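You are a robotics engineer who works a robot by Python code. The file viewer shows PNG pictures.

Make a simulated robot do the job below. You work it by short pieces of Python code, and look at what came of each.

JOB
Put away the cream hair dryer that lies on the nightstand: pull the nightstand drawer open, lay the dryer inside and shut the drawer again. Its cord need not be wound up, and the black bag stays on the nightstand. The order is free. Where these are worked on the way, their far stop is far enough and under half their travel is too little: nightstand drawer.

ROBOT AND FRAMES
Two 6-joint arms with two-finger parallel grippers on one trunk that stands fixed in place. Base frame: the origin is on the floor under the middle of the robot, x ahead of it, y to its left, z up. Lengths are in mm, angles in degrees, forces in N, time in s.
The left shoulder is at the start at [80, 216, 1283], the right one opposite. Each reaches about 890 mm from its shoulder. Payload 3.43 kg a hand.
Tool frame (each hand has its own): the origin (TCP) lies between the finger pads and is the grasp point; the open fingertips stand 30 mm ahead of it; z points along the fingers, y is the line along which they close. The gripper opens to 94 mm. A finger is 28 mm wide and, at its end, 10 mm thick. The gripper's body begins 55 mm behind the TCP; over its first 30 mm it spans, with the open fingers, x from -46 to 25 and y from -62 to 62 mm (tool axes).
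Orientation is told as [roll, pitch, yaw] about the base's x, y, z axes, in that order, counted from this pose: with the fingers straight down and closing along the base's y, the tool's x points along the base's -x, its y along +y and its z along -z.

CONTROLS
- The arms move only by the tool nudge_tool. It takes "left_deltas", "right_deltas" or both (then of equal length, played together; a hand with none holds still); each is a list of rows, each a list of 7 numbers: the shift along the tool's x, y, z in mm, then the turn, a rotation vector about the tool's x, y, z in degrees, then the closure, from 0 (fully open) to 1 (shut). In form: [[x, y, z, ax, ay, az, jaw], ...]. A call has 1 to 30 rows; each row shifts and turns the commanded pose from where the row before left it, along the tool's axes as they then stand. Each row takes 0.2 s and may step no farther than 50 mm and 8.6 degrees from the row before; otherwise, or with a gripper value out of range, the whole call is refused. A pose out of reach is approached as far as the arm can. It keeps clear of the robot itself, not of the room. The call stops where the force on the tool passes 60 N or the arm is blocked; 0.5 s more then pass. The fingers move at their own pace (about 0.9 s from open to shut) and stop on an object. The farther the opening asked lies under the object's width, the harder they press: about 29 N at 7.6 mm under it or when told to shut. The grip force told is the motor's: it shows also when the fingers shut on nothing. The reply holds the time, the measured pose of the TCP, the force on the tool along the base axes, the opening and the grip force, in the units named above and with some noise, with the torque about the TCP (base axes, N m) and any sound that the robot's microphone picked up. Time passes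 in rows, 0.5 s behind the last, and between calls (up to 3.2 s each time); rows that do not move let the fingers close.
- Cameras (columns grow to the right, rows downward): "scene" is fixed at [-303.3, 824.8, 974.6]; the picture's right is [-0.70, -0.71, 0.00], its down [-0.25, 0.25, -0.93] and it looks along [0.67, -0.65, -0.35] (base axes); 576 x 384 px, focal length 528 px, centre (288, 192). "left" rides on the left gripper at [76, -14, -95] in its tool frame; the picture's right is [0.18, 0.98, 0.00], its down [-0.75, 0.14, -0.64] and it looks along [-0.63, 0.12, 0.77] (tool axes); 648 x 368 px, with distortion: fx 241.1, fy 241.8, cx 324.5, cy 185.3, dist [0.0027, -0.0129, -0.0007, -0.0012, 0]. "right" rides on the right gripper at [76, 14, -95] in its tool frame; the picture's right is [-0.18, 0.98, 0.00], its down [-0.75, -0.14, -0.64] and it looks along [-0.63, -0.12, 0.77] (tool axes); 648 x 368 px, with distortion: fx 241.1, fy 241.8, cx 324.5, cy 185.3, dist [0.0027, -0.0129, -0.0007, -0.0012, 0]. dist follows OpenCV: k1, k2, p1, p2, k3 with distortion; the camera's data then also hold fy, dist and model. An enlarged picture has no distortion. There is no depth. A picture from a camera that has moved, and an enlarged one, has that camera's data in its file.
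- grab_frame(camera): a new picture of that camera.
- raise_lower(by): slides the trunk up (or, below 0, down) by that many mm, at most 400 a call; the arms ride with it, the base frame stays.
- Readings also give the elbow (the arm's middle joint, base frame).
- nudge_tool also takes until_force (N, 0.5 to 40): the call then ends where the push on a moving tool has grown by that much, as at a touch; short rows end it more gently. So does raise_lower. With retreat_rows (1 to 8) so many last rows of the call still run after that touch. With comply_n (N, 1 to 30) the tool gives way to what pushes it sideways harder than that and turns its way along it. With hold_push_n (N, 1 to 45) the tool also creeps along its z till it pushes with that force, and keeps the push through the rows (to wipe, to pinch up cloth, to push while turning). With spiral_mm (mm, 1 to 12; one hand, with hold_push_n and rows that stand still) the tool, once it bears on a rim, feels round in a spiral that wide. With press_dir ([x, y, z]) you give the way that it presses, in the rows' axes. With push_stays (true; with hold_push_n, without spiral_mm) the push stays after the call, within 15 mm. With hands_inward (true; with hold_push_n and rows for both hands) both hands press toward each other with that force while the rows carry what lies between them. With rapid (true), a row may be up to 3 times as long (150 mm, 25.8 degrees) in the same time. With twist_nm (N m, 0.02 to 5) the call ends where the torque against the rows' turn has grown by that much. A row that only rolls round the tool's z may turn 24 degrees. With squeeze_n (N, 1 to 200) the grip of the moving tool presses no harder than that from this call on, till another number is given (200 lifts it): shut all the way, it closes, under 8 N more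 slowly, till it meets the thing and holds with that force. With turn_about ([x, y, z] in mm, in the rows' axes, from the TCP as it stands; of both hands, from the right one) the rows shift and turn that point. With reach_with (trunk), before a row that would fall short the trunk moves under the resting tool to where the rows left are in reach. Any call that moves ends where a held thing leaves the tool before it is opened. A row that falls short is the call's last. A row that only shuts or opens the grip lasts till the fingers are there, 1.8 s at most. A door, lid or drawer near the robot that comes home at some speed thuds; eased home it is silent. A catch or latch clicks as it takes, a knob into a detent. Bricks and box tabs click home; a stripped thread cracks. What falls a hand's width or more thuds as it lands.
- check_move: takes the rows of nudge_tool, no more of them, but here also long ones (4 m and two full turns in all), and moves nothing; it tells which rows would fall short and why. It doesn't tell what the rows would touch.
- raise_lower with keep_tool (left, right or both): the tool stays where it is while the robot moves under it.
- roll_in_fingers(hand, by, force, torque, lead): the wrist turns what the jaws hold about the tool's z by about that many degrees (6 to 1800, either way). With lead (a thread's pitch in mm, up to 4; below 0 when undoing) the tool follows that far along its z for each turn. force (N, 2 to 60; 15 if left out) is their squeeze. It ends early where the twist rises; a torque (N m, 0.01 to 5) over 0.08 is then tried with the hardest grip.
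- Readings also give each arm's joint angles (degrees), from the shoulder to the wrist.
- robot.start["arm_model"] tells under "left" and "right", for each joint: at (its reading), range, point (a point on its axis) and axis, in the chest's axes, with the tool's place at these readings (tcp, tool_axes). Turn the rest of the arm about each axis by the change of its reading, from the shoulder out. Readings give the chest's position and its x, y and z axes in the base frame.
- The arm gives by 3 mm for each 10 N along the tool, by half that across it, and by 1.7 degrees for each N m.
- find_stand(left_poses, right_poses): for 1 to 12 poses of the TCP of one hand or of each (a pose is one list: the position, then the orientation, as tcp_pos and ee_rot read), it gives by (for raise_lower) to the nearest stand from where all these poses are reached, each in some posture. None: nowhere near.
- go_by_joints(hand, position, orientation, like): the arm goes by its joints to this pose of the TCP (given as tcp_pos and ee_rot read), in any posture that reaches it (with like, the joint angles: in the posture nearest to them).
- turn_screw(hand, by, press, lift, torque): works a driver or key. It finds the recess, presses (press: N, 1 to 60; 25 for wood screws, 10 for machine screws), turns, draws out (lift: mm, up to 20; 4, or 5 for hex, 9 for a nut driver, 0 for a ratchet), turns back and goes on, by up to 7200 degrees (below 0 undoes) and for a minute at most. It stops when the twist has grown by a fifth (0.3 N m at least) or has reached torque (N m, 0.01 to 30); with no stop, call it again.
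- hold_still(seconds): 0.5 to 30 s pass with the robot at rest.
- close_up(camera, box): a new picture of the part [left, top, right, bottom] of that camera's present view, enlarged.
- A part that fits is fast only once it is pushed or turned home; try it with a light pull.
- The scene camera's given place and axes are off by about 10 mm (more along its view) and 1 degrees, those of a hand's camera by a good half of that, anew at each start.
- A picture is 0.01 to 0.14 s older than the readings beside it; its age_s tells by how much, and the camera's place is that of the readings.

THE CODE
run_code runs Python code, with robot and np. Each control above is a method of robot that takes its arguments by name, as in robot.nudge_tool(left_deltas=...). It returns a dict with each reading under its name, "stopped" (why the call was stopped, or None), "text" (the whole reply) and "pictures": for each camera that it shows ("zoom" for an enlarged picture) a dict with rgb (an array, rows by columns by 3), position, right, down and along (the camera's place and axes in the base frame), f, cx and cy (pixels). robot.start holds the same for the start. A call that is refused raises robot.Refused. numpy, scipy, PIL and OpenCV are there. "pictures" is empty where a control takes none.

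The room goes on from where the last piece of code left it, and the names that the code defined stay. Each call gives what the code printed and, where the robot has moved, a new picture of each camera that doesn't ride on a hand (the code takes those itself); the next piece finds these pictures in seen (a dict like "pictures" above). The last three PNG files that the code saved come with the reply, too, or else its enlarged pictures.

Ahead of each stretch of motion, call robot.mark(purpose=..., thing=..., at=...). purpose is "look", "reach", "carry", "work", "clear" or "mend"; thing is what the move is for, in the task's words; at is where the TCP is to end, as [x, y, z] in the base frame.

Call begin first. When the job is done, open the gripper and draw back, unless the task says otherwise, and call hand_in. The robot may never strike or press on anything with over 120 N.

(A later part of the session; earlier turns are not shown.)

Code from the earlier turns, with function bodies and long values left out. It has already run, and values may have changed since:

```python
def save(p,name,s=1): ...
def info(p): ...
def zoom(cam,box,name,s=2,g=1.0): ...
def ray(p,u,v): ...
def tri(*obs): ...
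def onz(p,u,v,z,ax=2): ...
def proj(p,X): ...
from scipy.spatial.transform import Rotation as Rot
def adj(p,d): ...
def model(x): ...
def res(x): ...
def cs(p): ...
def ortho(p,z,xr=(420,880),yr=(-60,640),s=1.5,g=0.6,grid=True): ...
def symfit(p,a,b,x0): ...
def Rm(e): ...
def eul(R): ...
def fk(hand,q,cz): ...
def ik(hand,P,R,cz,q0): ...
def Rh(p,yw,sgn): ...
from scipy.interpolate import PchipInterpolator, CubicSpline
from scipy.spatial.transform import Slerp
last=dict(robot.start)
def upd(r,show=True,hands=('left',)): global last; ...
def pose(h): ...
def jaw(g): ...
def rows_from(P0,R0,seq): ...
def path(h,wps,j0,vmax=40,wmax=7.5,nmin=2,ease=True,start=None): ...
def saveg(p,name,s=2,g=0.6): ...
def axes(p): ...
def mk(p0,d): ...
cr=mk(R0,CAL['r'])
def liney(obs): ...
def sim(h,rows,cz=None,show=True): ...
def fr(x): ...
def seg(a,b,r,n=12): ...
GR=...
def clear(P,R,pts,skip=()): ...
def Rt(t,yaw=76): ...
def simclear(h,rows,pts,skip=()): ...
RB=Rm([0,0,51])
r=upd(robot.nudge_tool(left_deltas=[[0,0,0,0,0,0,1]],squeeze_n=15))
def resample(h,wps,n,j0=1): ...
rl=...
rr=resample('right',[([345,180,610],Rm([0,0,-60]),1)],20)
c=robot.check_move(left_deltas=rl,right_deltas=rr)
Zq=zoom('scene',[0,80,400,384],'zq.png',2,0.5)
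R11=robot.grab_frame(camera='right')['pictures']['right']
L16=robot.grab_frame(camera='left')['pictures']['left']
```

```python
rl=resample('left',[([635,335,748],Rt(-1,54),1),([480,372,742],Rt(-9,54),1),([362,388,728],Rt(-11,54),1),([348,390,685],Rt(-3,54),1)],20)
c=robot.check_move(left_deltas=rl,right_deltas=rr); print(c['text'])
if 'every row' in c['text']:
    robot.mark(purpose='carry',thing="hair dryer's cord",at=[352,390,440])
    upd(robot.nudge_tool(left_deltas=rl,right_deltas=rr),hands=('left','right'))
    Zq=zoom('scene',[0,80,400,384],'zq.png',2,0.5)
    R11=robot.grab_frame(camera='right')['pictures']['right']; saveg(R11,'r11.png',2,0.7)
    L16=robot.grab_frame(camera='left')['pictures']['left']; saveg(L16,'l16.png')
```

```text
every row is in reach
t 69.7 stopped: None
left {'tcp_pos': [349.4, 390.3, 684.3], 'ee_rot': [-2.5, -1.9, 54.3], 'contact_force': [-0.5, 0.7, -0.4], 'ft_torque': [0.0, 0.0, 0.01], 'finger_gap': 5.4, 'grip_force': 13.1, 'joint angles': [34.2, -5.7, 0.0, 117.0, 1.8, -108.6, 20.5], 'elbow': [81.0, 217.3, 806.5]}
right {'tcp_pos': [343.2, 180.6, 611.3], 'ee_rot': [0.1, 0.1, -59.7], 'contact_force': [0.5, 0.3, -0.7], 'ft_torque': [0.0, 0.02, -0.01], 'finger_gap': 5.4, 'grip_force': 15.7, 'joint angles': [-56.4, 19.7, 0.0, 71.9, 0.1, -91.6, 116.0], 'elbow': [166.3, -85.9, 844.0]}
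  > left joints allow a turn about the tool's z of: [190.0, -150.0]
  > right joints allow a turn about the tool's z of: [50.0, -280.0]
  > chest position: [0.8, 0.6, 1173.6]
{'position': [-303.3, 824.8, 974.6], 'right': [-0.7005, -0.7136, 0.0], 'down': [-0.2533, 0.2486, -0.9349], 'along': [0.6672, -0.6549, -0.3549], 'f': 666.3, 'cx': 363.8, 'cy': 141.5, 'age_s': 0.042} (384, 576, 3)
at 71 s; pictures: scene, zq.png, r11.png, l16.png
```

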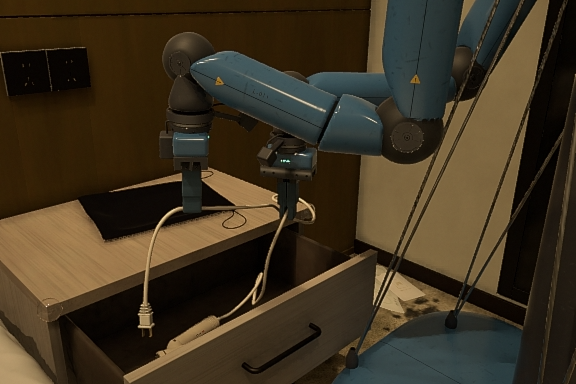

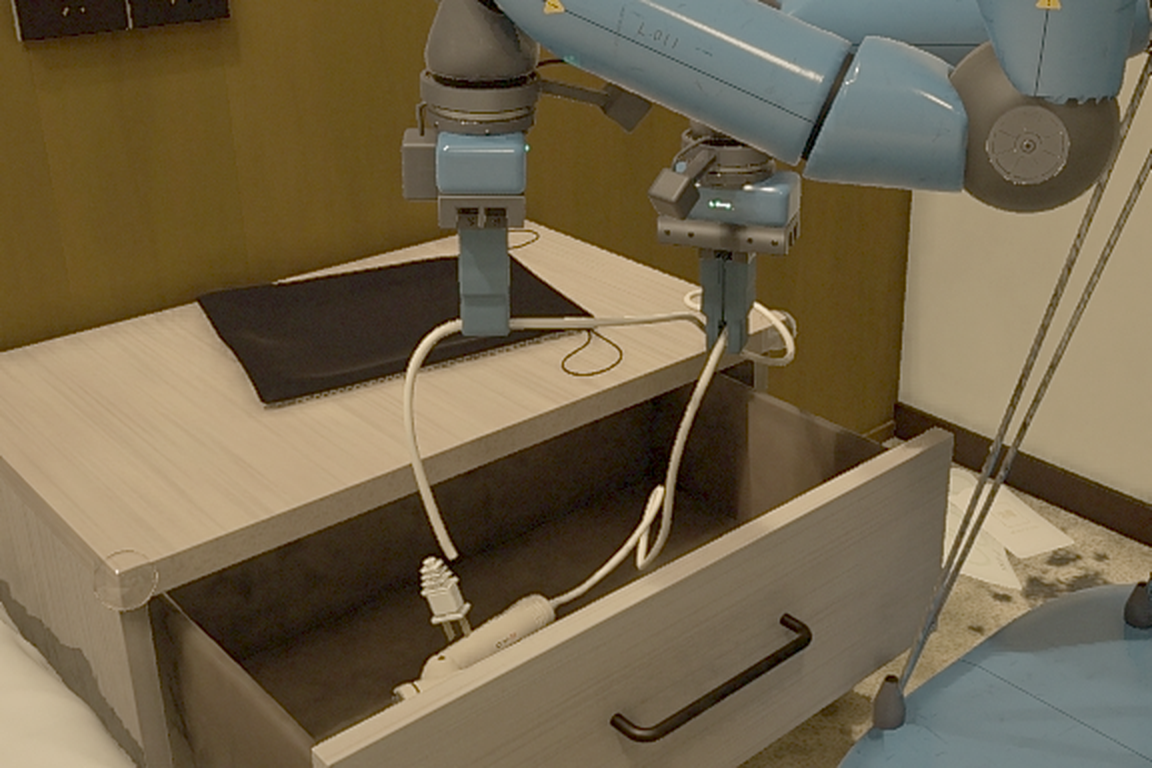

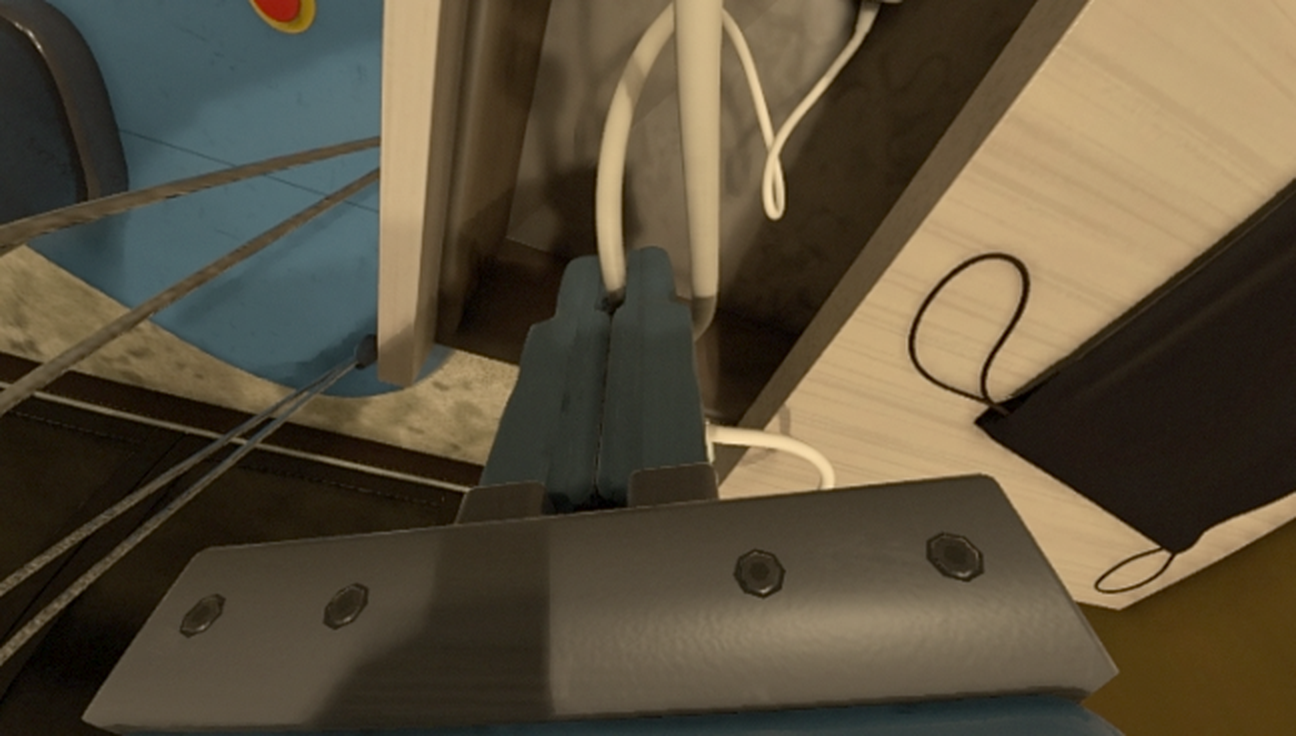

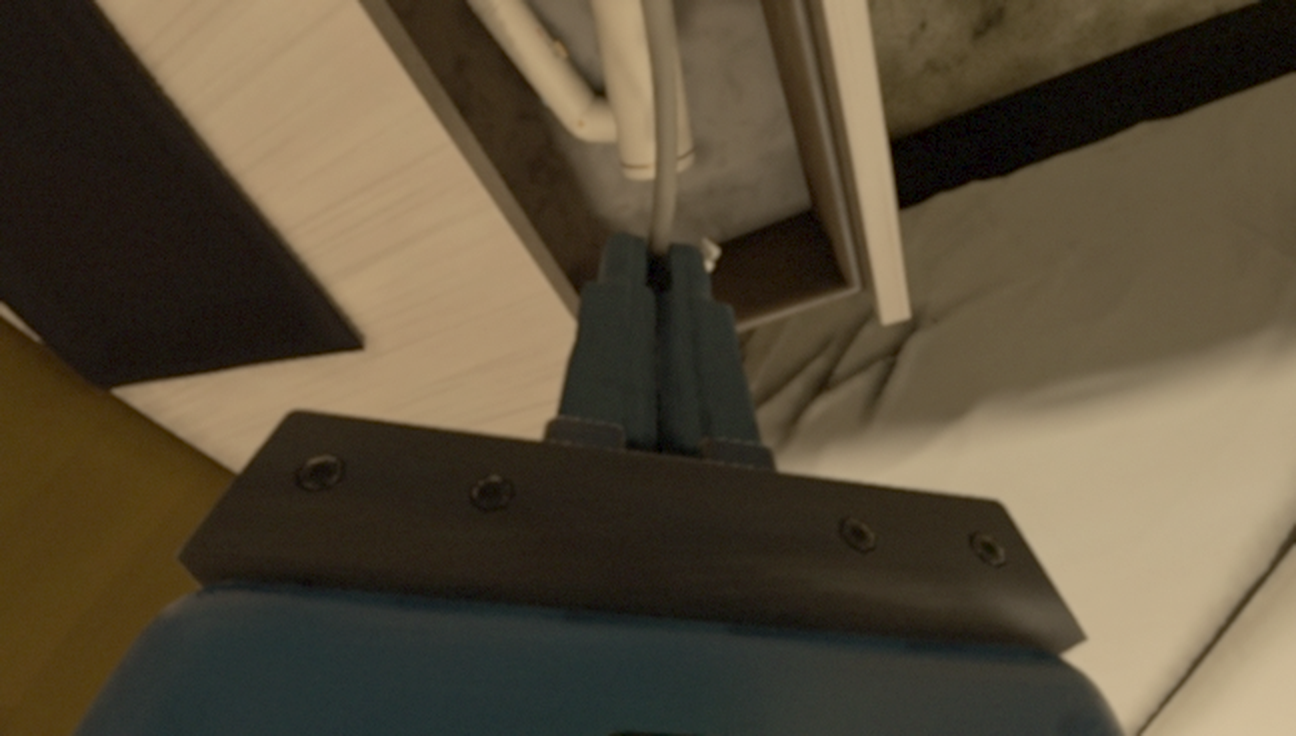

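```python
print(tri((cr(R11),828/2,480/2),(cs(Zq),688/2,298/2)))
for u,v in [(720,435),(780,442),(815,460),(828,480)]:
    print((u,v),[(onz(cr(R11),u/2,v/2,z).round().tolist(),(proj(cs(Zq),onz(cr(R11),u/2,v/2,z))*2).round().tolist()) for z in (550,565,580,595)])
print([onz(cs(Zq),793/2,345/2,z) for z in (520,540,560)])
Zr=zoom('scene',[240,170,340,240],'zr.png',2,0.55)
Zs=zoom('right',[250,120,450,260],'zs.png',2,0.6)
Zt=zoom('scene',[90,190,330,384],'zt.png',2,0.55)
```

```text
(array([450.3, 122.5, 573.7]), [1.7, 1.7])
(720, 435) [([410.0, 111.0, 550.0], [729.0, 334.0]), ([402.0, 125.0, 565.0], [725.0, 325.0]), ([393.0, 139.0, 580.0], [720.0, 316.0]), ([384.0, 153.0, 595.0], [715.0, 306.0])]
(780, 442) [([438.0, 116.0, 550.0], [701.0, 327.0]), ([427.0, 130.0, 565.0], [699.0, 318.0]), ([415.0, 144.0, 580.0], [697.0, 309.0]), ([404.0, 157.0, 595.0], [694.0, 300.0])]
(815, 460) [([460.0, 111.0, 550.0], [688.0, 317.0]), ([447.0, 125.0, 565.0], [686.0, 310.0]), ([433.0, 139.0, 580.0], [685.0, 302.0]), ([420.0, 154.0, 595.0], [684.0, 293.0])]
(828, 480) [([475.0, 100.0, 550.0], [685.0, 309.0]), ([460.0, 115.0, 565.0], [684.0, 303.0]), ([445.0, 130.0, 580.0], [683.0, 295.0]), ([430.0, 146.0, 595.0], [682.0, 288.0])]
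[array([405.9,  36.4, 520. ]), array([375.3,  70.8, 540. ]), array([344.7, 105.1, 560. ])]
{'position': [-303.3, 824.8, 974.6], 'right': [-0.7005, -0.7136, 0.0], 'down': [-0.2533, 0.2486, -0.9349], 'along': [0.6672, -0.6549, -0.3549], 'f': 2893.8, 'cx': 277.0, 'cy': 120.7, 'age_s': 0.049} (384, 576, 3)
{'position': [318.9, 254.6, 705.3], 'right': [0.9413, 0.3374, -0.001], 'down': [0.2601, -0.7238, 0.639], 'along': [0.2149, -0.6018, -0.7692], 'f': 641.3, 'cx': 255.4, 'cy': 173.3, 'age_s': 0.044} (372, 648, 3)
{'position': [-303.3, 824.8, 974.6], 'right': [-0.7005, -0.7136, 0.0], 'down': [-0.2533, 0.2486, -0.9349], 'along': [0.6672, -0.6549, -0.3549], 'f': 1044.2, 'cx': 442.4, 'cy': 4.0, 'age_s': 0.038} (384, 576, 3)
at 76 s; pictures: zr.png, zs.png, zt.png
```

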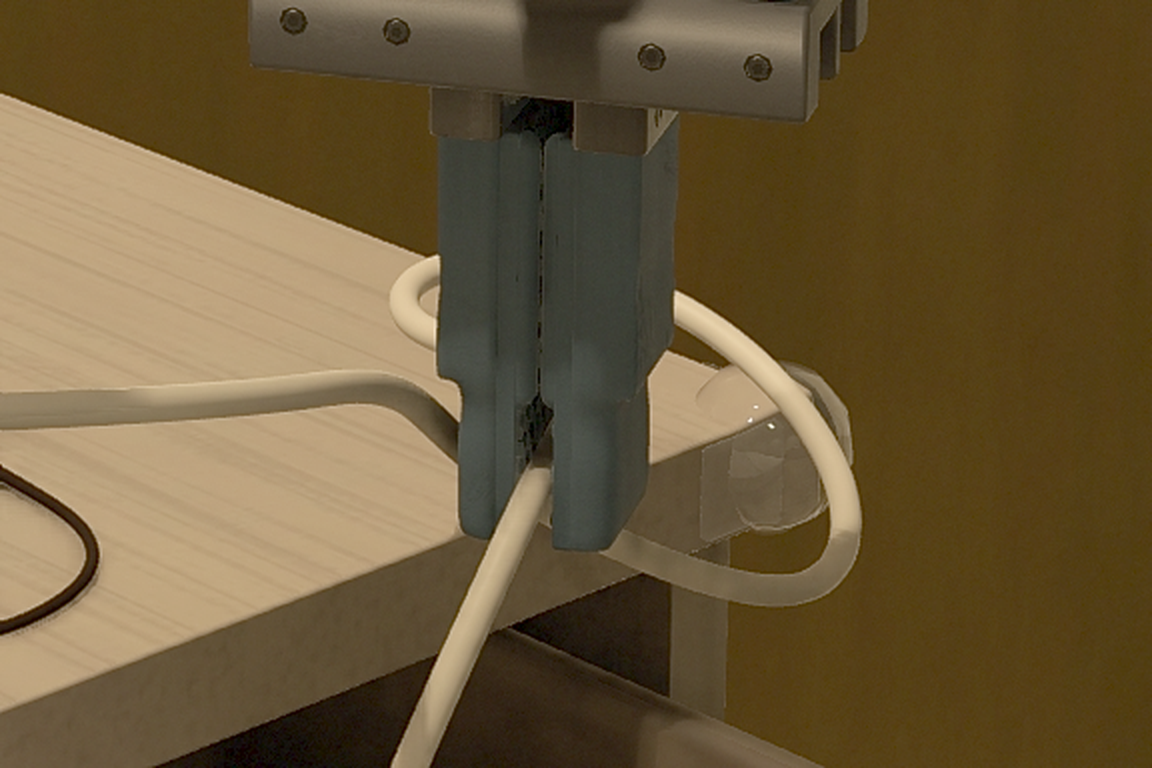

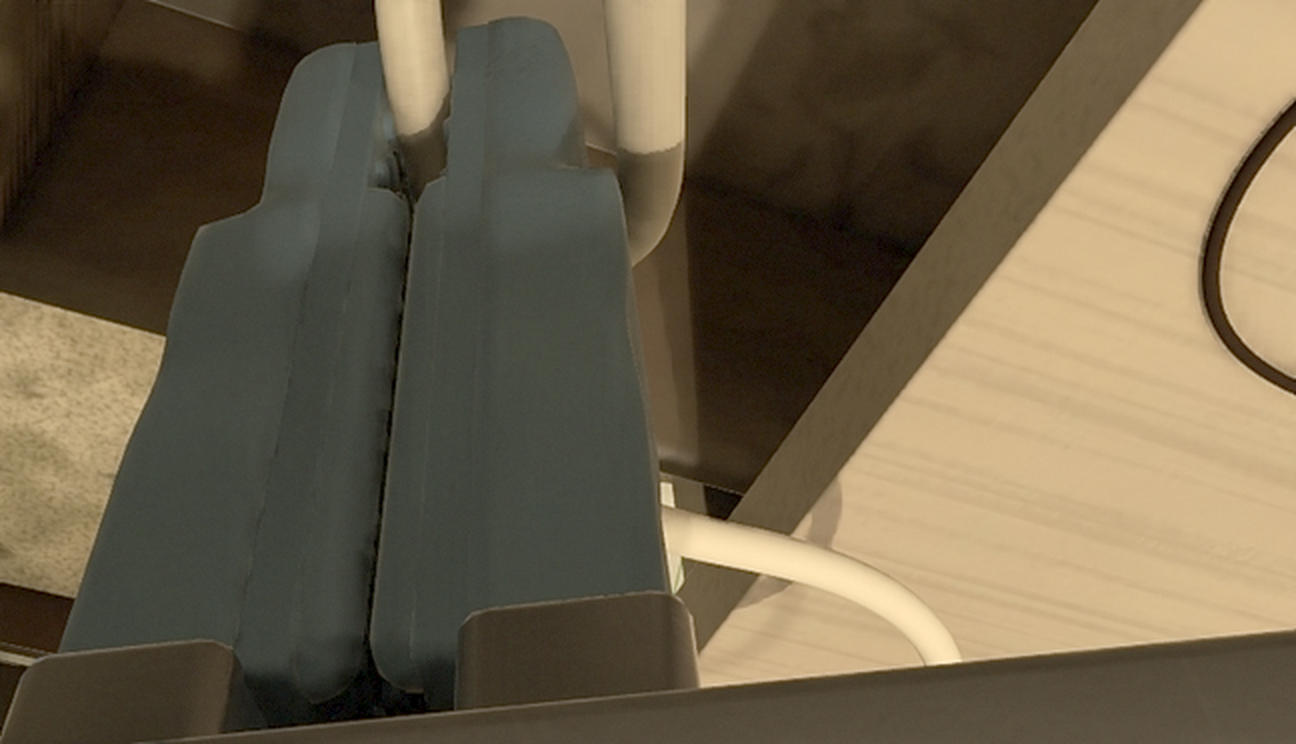

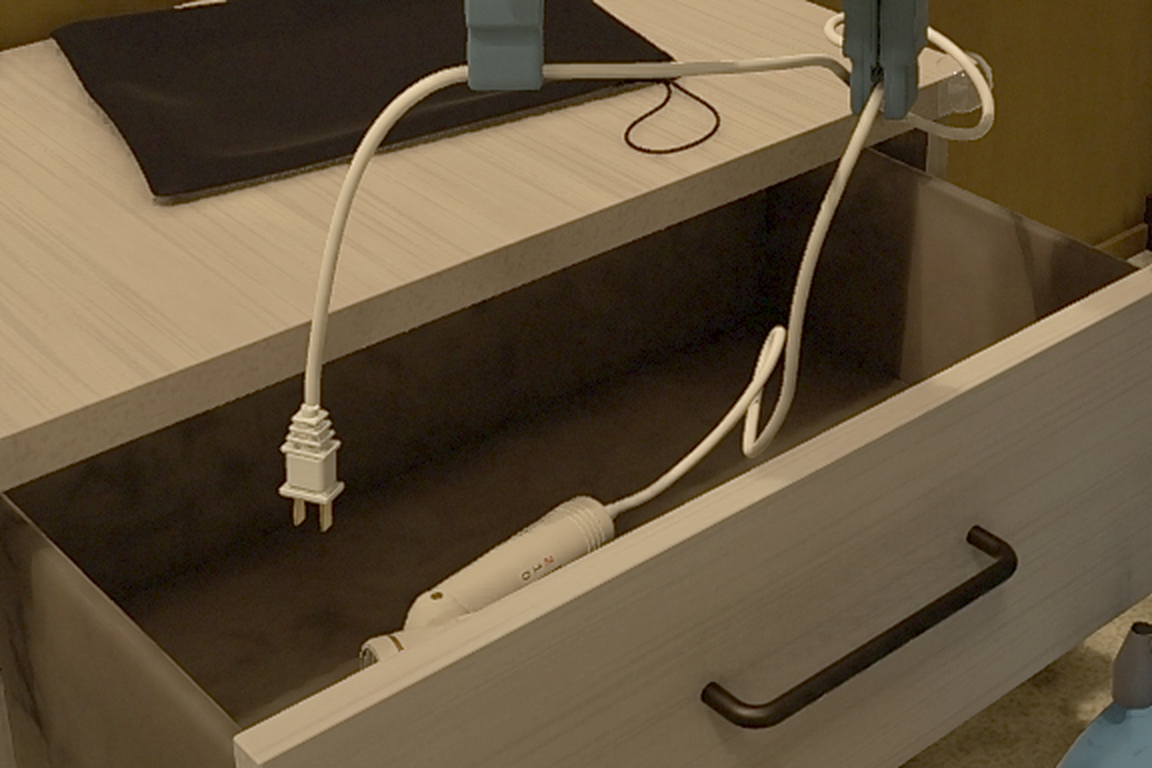

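```python
rl=resample('left',[([358,418,668],Rt(0,50),1)],6)
rr=resample('right',[([315,205,590],Rm([0,0,-70]),1)],6)
c=robot.check_move(left_deltas=rl,right_deltas=rr); print(c['text'])
if 'every row' in c['text']:
    robot.mark(purpose='carry',thing="hair dryer's cord",at=[352,400,440])
    upd(robot.nudge_tool(left_deltas=rl,right_deltas=rr),hands=('left','right'))
    upd(robot.raise_lower(by=-110),hands=('left','right'))
    Zq=zoom('scene',[60,150,400,384],'zq.png',2,0.5)
    R11=robot.grab_frame(camera='right')['pictures']['right']; saveg(R11,'r11.png',2,0.6)
    L16=robot.grab_frame(camera='left')['pictures']['left']; saveg(L16,'l16.png')
```

```text
right hand would fall short: row 2, 3, 4, 5, 6 (row 2: the arm would meet the robot's body; short by 5.0 mm and 1.0 degrees; no clear posture reaches the last pose from here; it does with the tool turned by [6.0, 14.0, 0.0] degrees about the base axes; with reach_with the robot looks for a place from which the rows are in reach)
at 79 s; pictures: scene
```

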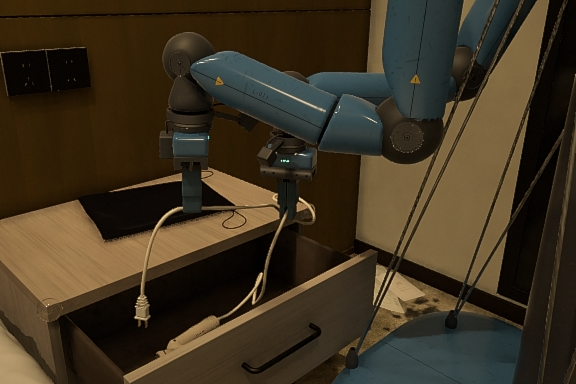

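```python
RR=Rot.from_euler('x',7,degrees=True).as_matrix()@Rt(13,-68)
rr=resample('right',[([318,203,590],RR,1)],6)
sim('right',rr)
q,e=ik('right',np.array([318,203,590]),RR,1173.6,last['right_joint angles'])
GR2=[(np.array([x,y,z],float),0) for x in(-14,14) for y in(-22,22) for z in np.linspace(30,-55,8)]+GR[32:-3]+[(np.array([76,14,-100.]),28)]+GR[-2:]+[(np.array([-50,y,z],float),0) for y in(-20,20) for z in(-70,-115)]
print(clear(np.array([318,203,480]),RR,GR2))
c=robot.check_move(left_deltas=rl,right_deltas=rr); print(c['text'])
if 'every row' in c['text']:
    robot.mark(purpose='carry',thing="hair dryer's cord",at=[352,400,440])
    upd(robot.nudge_tool(left_deltas=rl,right_deltas=rr),hands=('left','right'))
    upd(robot.raise_lower(by=-110),hands=('left','right'))
    Zq=zoom('scene',[60,150,400,384],'zq.png',2,0.5)
    R11=robot.grab_frame(camera='right')['pictures']['right']; saveg(R11,'r11.png',2,0.6)
    L16=robot.grab_frame(camera='left')['pictures']['left']; saveg(L16,'l16.png')
```

```text
1 [341. 183. 609.] [-56.  20.   0.  71.   1. -91. 117.] 0.0 elb [168. -84. 846.] wr [345. 180. 814.]
2 [337. 186. 606.] [-56.  20.   0.  70.   4. -91. 117.] 0.0 elb [170. -82. 847.] wr [349. 180. 810.]
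3 [331. 192. 601.] [-55.  21.   0.  67.   7. -90. 119.] 0.0 elb [174. -80. 849.] wr [354. 180. 804.]
4 [324. 197. 595.] [-55.  22.   0.  65.  11. -88. 120.] 0.0 elb [177. -78. 851.] wr [359. 180. 797.]
5 [320. 201. 592.] [-54.  22.   0.  63.  13. -88. 120.] 0.0 elb [180. -76. 853.] wr [363. 179. 791.]
6 [318. 203. 590.] [-54.  23.   0.  62.  15. -87. 120.] 0.0 elb [181. -75. 853.] wr [364. 179. 788.]
{'panel': 25, 'fwall': 12, 'top': 49, 'floor': 120, 'back': 190, 'ls': 288, 'rs': 122}
every row is in reach
t 83.7 stopped: None
left {'tcp_pos': [357.2, 418.0, 668.7], 'ee_rot': [0.0, -0.2, 49.9], 'contact_force': [0.7, 0.9, -1.3], 'ft_torque': [0.0, -0.01, -0.01], 'finger_gap': 5.4, 'grip_force': 12.8, 'joint angles': [36.2, -1.3, 0.0, 109.5, -0.1, -108.0, 13.6], 'elbow': [103.9, 232.0, 809.9]}
right {'tcp_pos': [317.7, 202.6, 591.9], 'ee_rot': [-9.4, 11.2, -68.7], 'contact_force': [0.3, 0.3, -0.8], 'ft_torque': [-0.04, 0.04, 0.01], 'finger_gap': 5.4, 'grip_force': 15.4, 'joint angles': [-54.2, 22.3, 0.0, 63.0, 14.6, -87.3, 120.9], 'elbow': [182.7, -77.0, 855.2]}
  > left joints allow a turn about the tool's z of: [180.0, -150.0]
  > right joints allow a turn about the tool's z of: [50.0, -290.0]
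  > chest position: [0.1, 0.8, 1173.4]
t 85.6 stopped: None
left {'tcp_pos': [356.7, 418.0, 560.7], 'ee_rot': [0.0, -0.2, 49.9], 'contact_force': [-0.4, 0.1, -0.4], 'ft_torque': [-0.02, 0.01, 0.04], 'finger_gap': 5.4, 'grip_force': 13.3, 'joint angles': [36.2, -1.2, 0.0, 109.5, -0.1, -108.1, 13.6], 'elbow': [103.2, 231.1, 698.7]}
right {'tcp_pos': [318.1, 203.2, 482.5], 'ee_rot': [-9.4, 11.2, -68.6], 'contact_force': [0.2, 0.8, -0.4], 'ft_torque': [-0.01, -0.01, -0.01], 'finger_gap': 5.4, 'grip_force': 14.5, 'joint angles': [-54.2, 22.3, 0.0, 63.2, 14.6, -87.5, 120.9], 'elbow': [178.1, -76.7, 741.6]}
  > chest position: [0.1, 0.7, 1064.1]
{'position': [-303.3, 824.8, 974.6], 'right': [-0.7005, -0.7136, 0.0], 'down': [-0.2533, 0.2486, -0.9349], 'along': [0.6672, -0.6549, -0.3549], 'f': 865.7, 'cx': 383.2, 'cy': 68.9, 'age_s': 0.05} (384, 576, 3)
at 87 s; pictures: scene, zq.png, r11.png, l16.png
```

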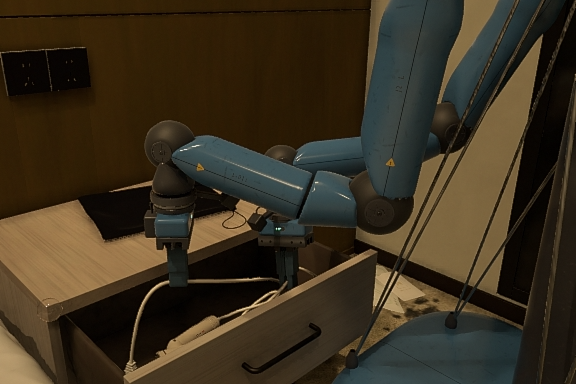

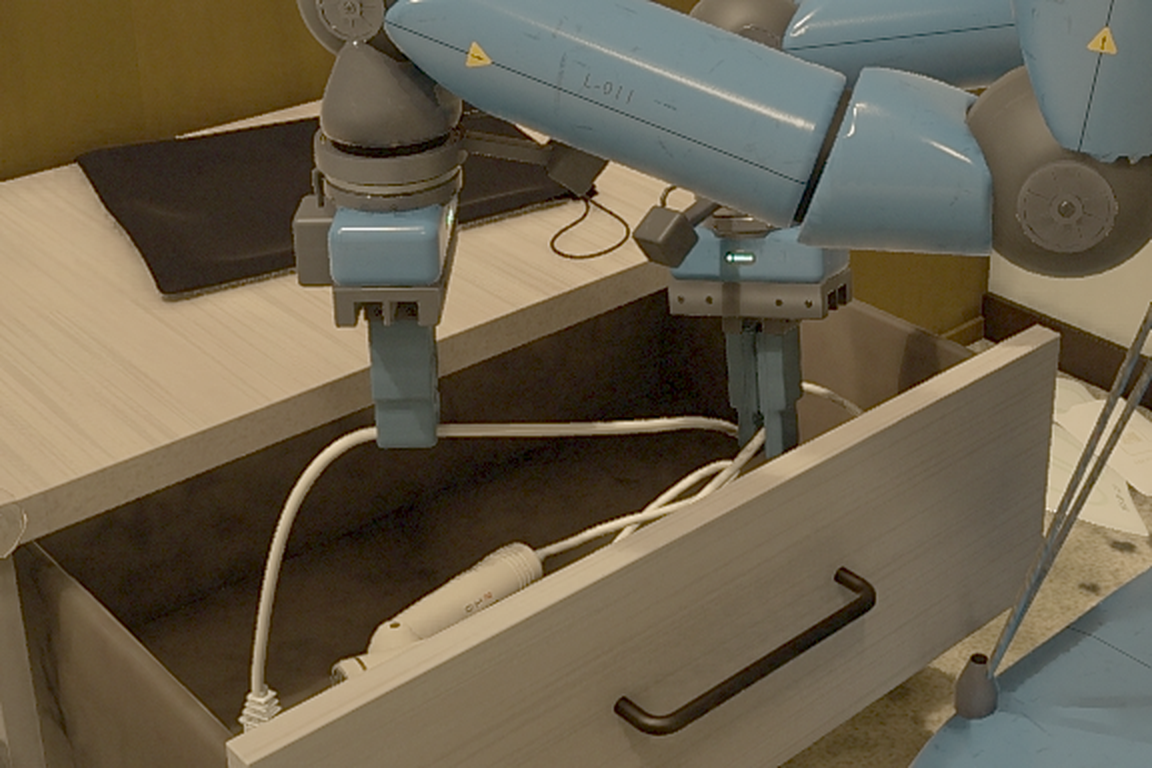

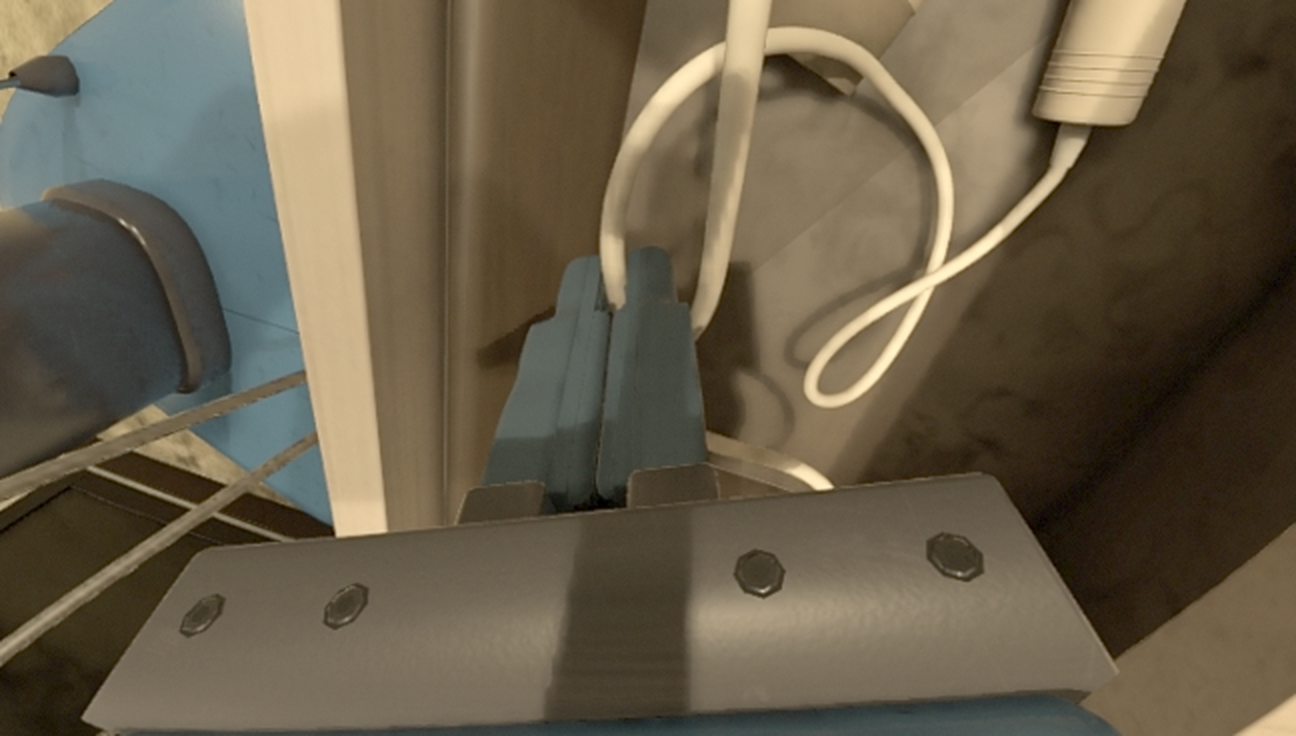

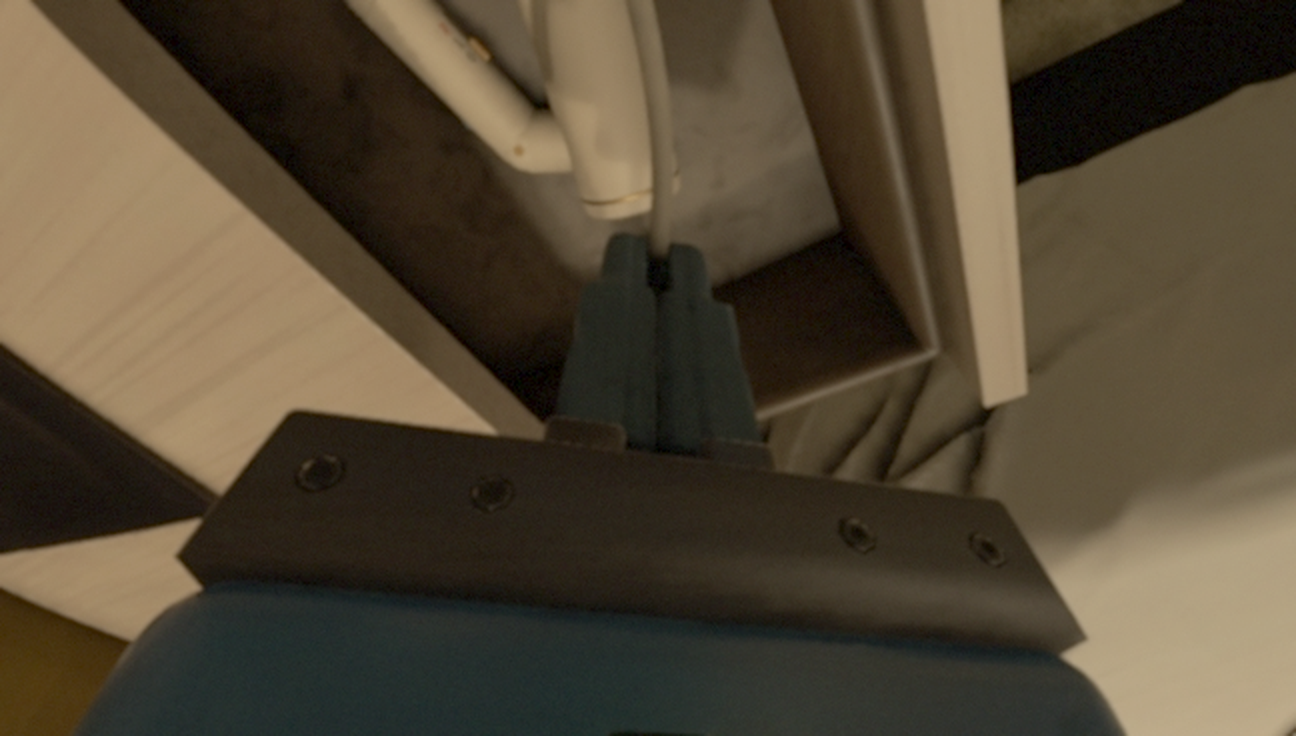

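```python
RR=Rot.from_euler('x',5,degrees=True).as_matrix()@Rt(2,-66)
rr=resample('right',[([345,196,455],Rot.from_euler('x',6,degrees=True).as_matrix()@Rt(6,-67),1),([354,190,410],RR,1)],12)
rl=resample('left',[([364,412,530],Rt(0,42),1),([362,390,442],Rt(0,42),1)],12)
GL2=[(p*np.array([1,-1,1]),r) for p,r in GR2]
simclear('right',rr,GR2); simclear('left',rl,GL2)
c=robot.check_move(left_deltas=rl,right_deltas=rr); print(c['text'])
if 'every row' in c['text']:
    robot.mark(purpose='carry',thing="hair dryer's cord",at=[362,390,442])
    upd(robot.nudge_tool(left_deltas=rl,right_deltas=rr),hands=('left','right'))
    Zq=zoom('scene',[60,150,400,384],'zq.png',2,0.5)
    R11=robot.grab_frame(camera='right')['pictures']['right']; saveg(R11,'r11.png',2,0.6)
    L16=robot.grab_frame(camera='left')['pictures']['left']; saveg(L16,'l16.png')
```

```text
[('fwall', 15), ('fwall', 20), ('fwall', 27), ('top', 33), ('top', 29), ('top', 27), ('top', 25), ('top', 23), ('top', 22), ('fwall', 22), ('fwall', 19), ('fwall', 17)]
[('top', 64), ('top', 61), ('top', 59), ('top', 58), ('top', 53), ('top', 42), ('top', 32), ('top', 24), ('top', 21), ('top', 22), ('top', 22), ('top', 23)]
every row is in reach
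t 93.0 stopped: None
left {'tcp_pos': [360.9, 390.7, 441.0], 'ee_rot': [0.2, 0.3, 41.9], 'contact_force': [-0.6, 0.1, 0.3], 'ft_torque': [0.02, -0.04, -0.02], 'finger_gap': 5.4, 'grip_force': 13.5, 'joint angles': [31.7, -3.1, 0.0, 90.1, -0.1, -87.3, 10.3], 'elbow': [95.2, 225.2, 699.8]}
right {'tcp_pos': [353.7, 191.0, 407.8], 'ee_rot': [0.1, 5.6, -66.0], 'contact_force': [-0.3, -0.2, 0.4], 'ft_torque': [-0.02, 0.04, 0.01], 'finger_gap': 5.4, 'grip_force': 15.1, 'joint angles': [-54.0, 26.1, 0.0, 44.1, 5.2, -67.5, 118.1], 'elbow': [194.7, -59.0, 754.1]}
  > left joints allow a turn about the tool's z of: [180.0, -160.0]
  > right joints allow a turn about the tool's z of: [50.0, -290.0]
  > chest position: [0.2, 0.7, 1064.1]
{'position': [-303.3, 824.8, 974.6], 'right': [-0.7005, -0.7136, 0.0], 'down': [-0.2533, 0.2486, -0.9349], 'along': [0.6672, -0.6549, -0.3549], 'f': 865.7, 'cx': 383.2, 'cy': 68.9, 'age_s': 0.029} (384, 576, 3)
at 94 s; pictures: scene, zq.png, r11.png, l16.png
```

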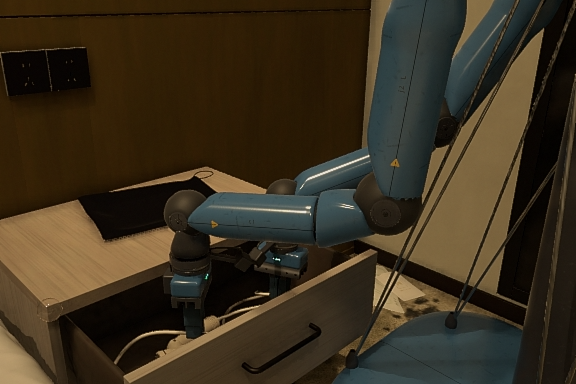

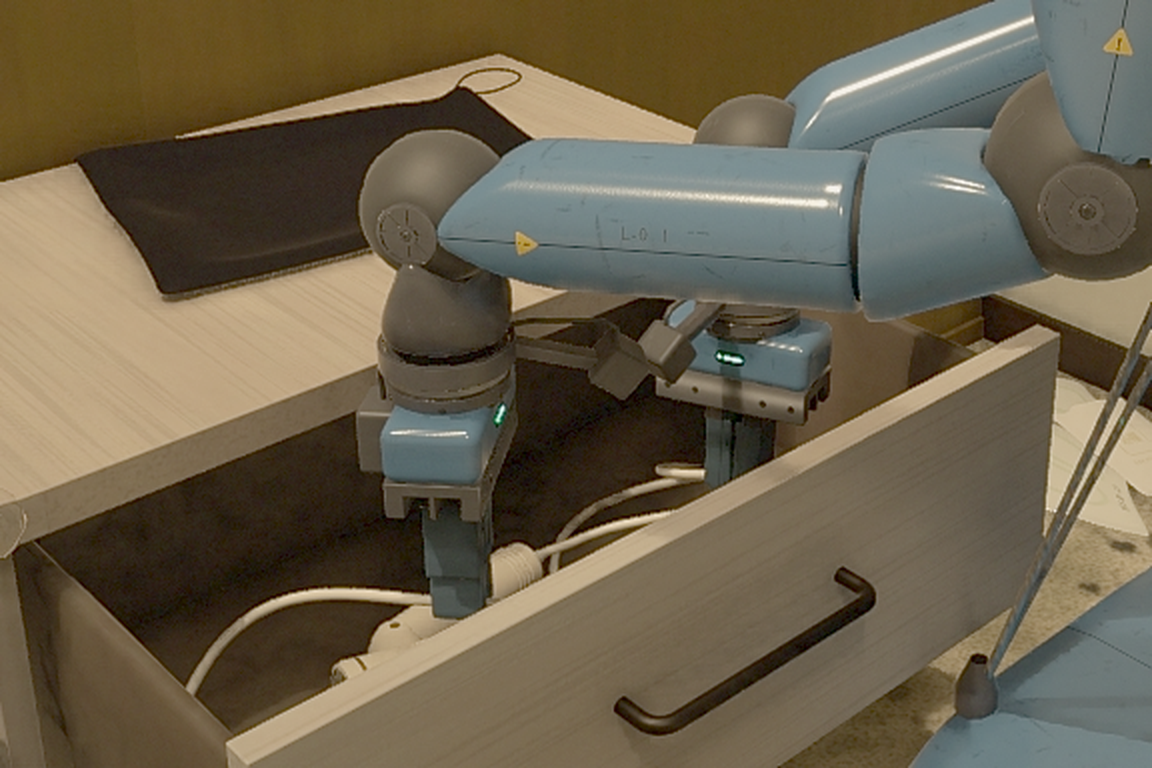

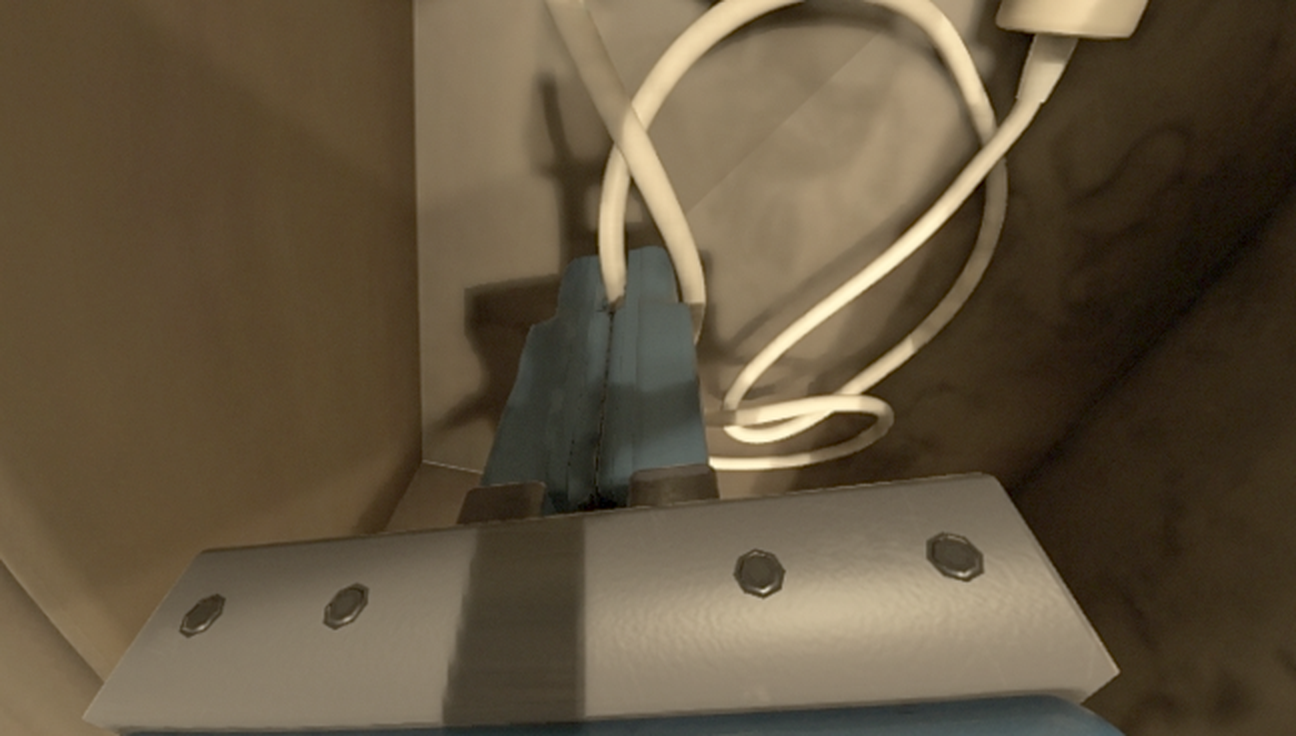

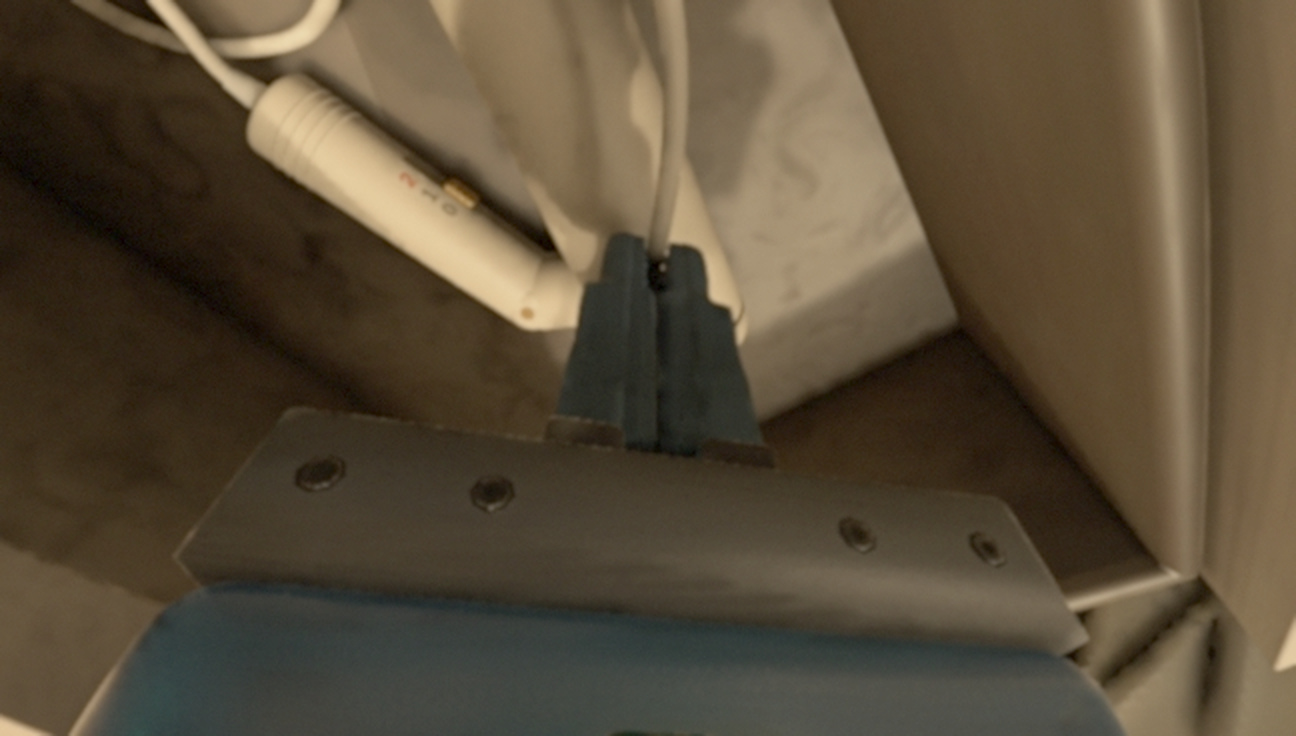

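```python
robot.mark(purpose='clear',thing="hair dryer's cord",at=[355,405,560])
upd(robot.nudge_tool(left_deltas=[[0,0,0,0,0,0,jaw(26)]],right_deltas=[[0,0,0,0,0,0,jaw(24)]]),hands=('left','right'))
Zq=zoom('scene',[60,150,400,384],'zq.png',2,0.5)
R11=robot.grab_frame(camera='right')['pictures']['right']; saveg(R11,'r11.png',2,0.6)
L16=robot.grab_frame(camera='left')['pictures']['left']; saveg(L16,'l16.png')
```

```text
t 94.9 stopped: None
left {'tcp_pos': [361.5, 389.5, 440.2], 'ee_rot': [0.1, 0.3, 41.9], 'contact_force': [-0.3, -0.8, -0.3], 'mean force': [0.13, 0.26, -0.11], 'ft_torque': [-0.04, 0.03, 0.05], 'finger_gap': 26.5, 'grip_force': 0.6, 'joint angles': [31.7, -3.1, 0.0, 89.9, -0.1, -87.2, 10.3], 'elbow': [95.2, 225.2, 699.8]}
right {'tcp_pos': [353.7, 190.1, 409.3], 'ee_rot': [0.1, 5.6, -66.0], 'contact_force': [-0.5, 0.0, 0.1], 'mean force': [-0.03, -0.33, -0.38], 'ft_torque': [-0.03, 0.01, -0.02], 'finger_gap': 24.1, 'grip_force': 0.0, 'joint angles': [-54.0, 26.1, 0.0, 44.2, 5.2, -67.6, 118.1], 'elbow': [191.6, -59.0, 753.0]}
  > left joints allow a turn about the tool's z of: [180.0, -160.0]
  > right joints allow a turn about the tool's z of: [50.0, -290.0]
  > chest position: [0.3, 0.7, 1064.1]
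{'position': [-303.3, 824.8, 974.6], 'right': [-0.7005, -0.7136, 0.0], 'down': [-0.2533, 0.2486, -0.9349], 'along': [0.6672, -0.6549, -0.3549], 'f': 865.7, 'cx': 383.2, 'cy': 68.9, 'age_s': 0.028} (384, 576, 3)
at 95 s; pictures: scene, zq.png, r11.png, l16.png
```

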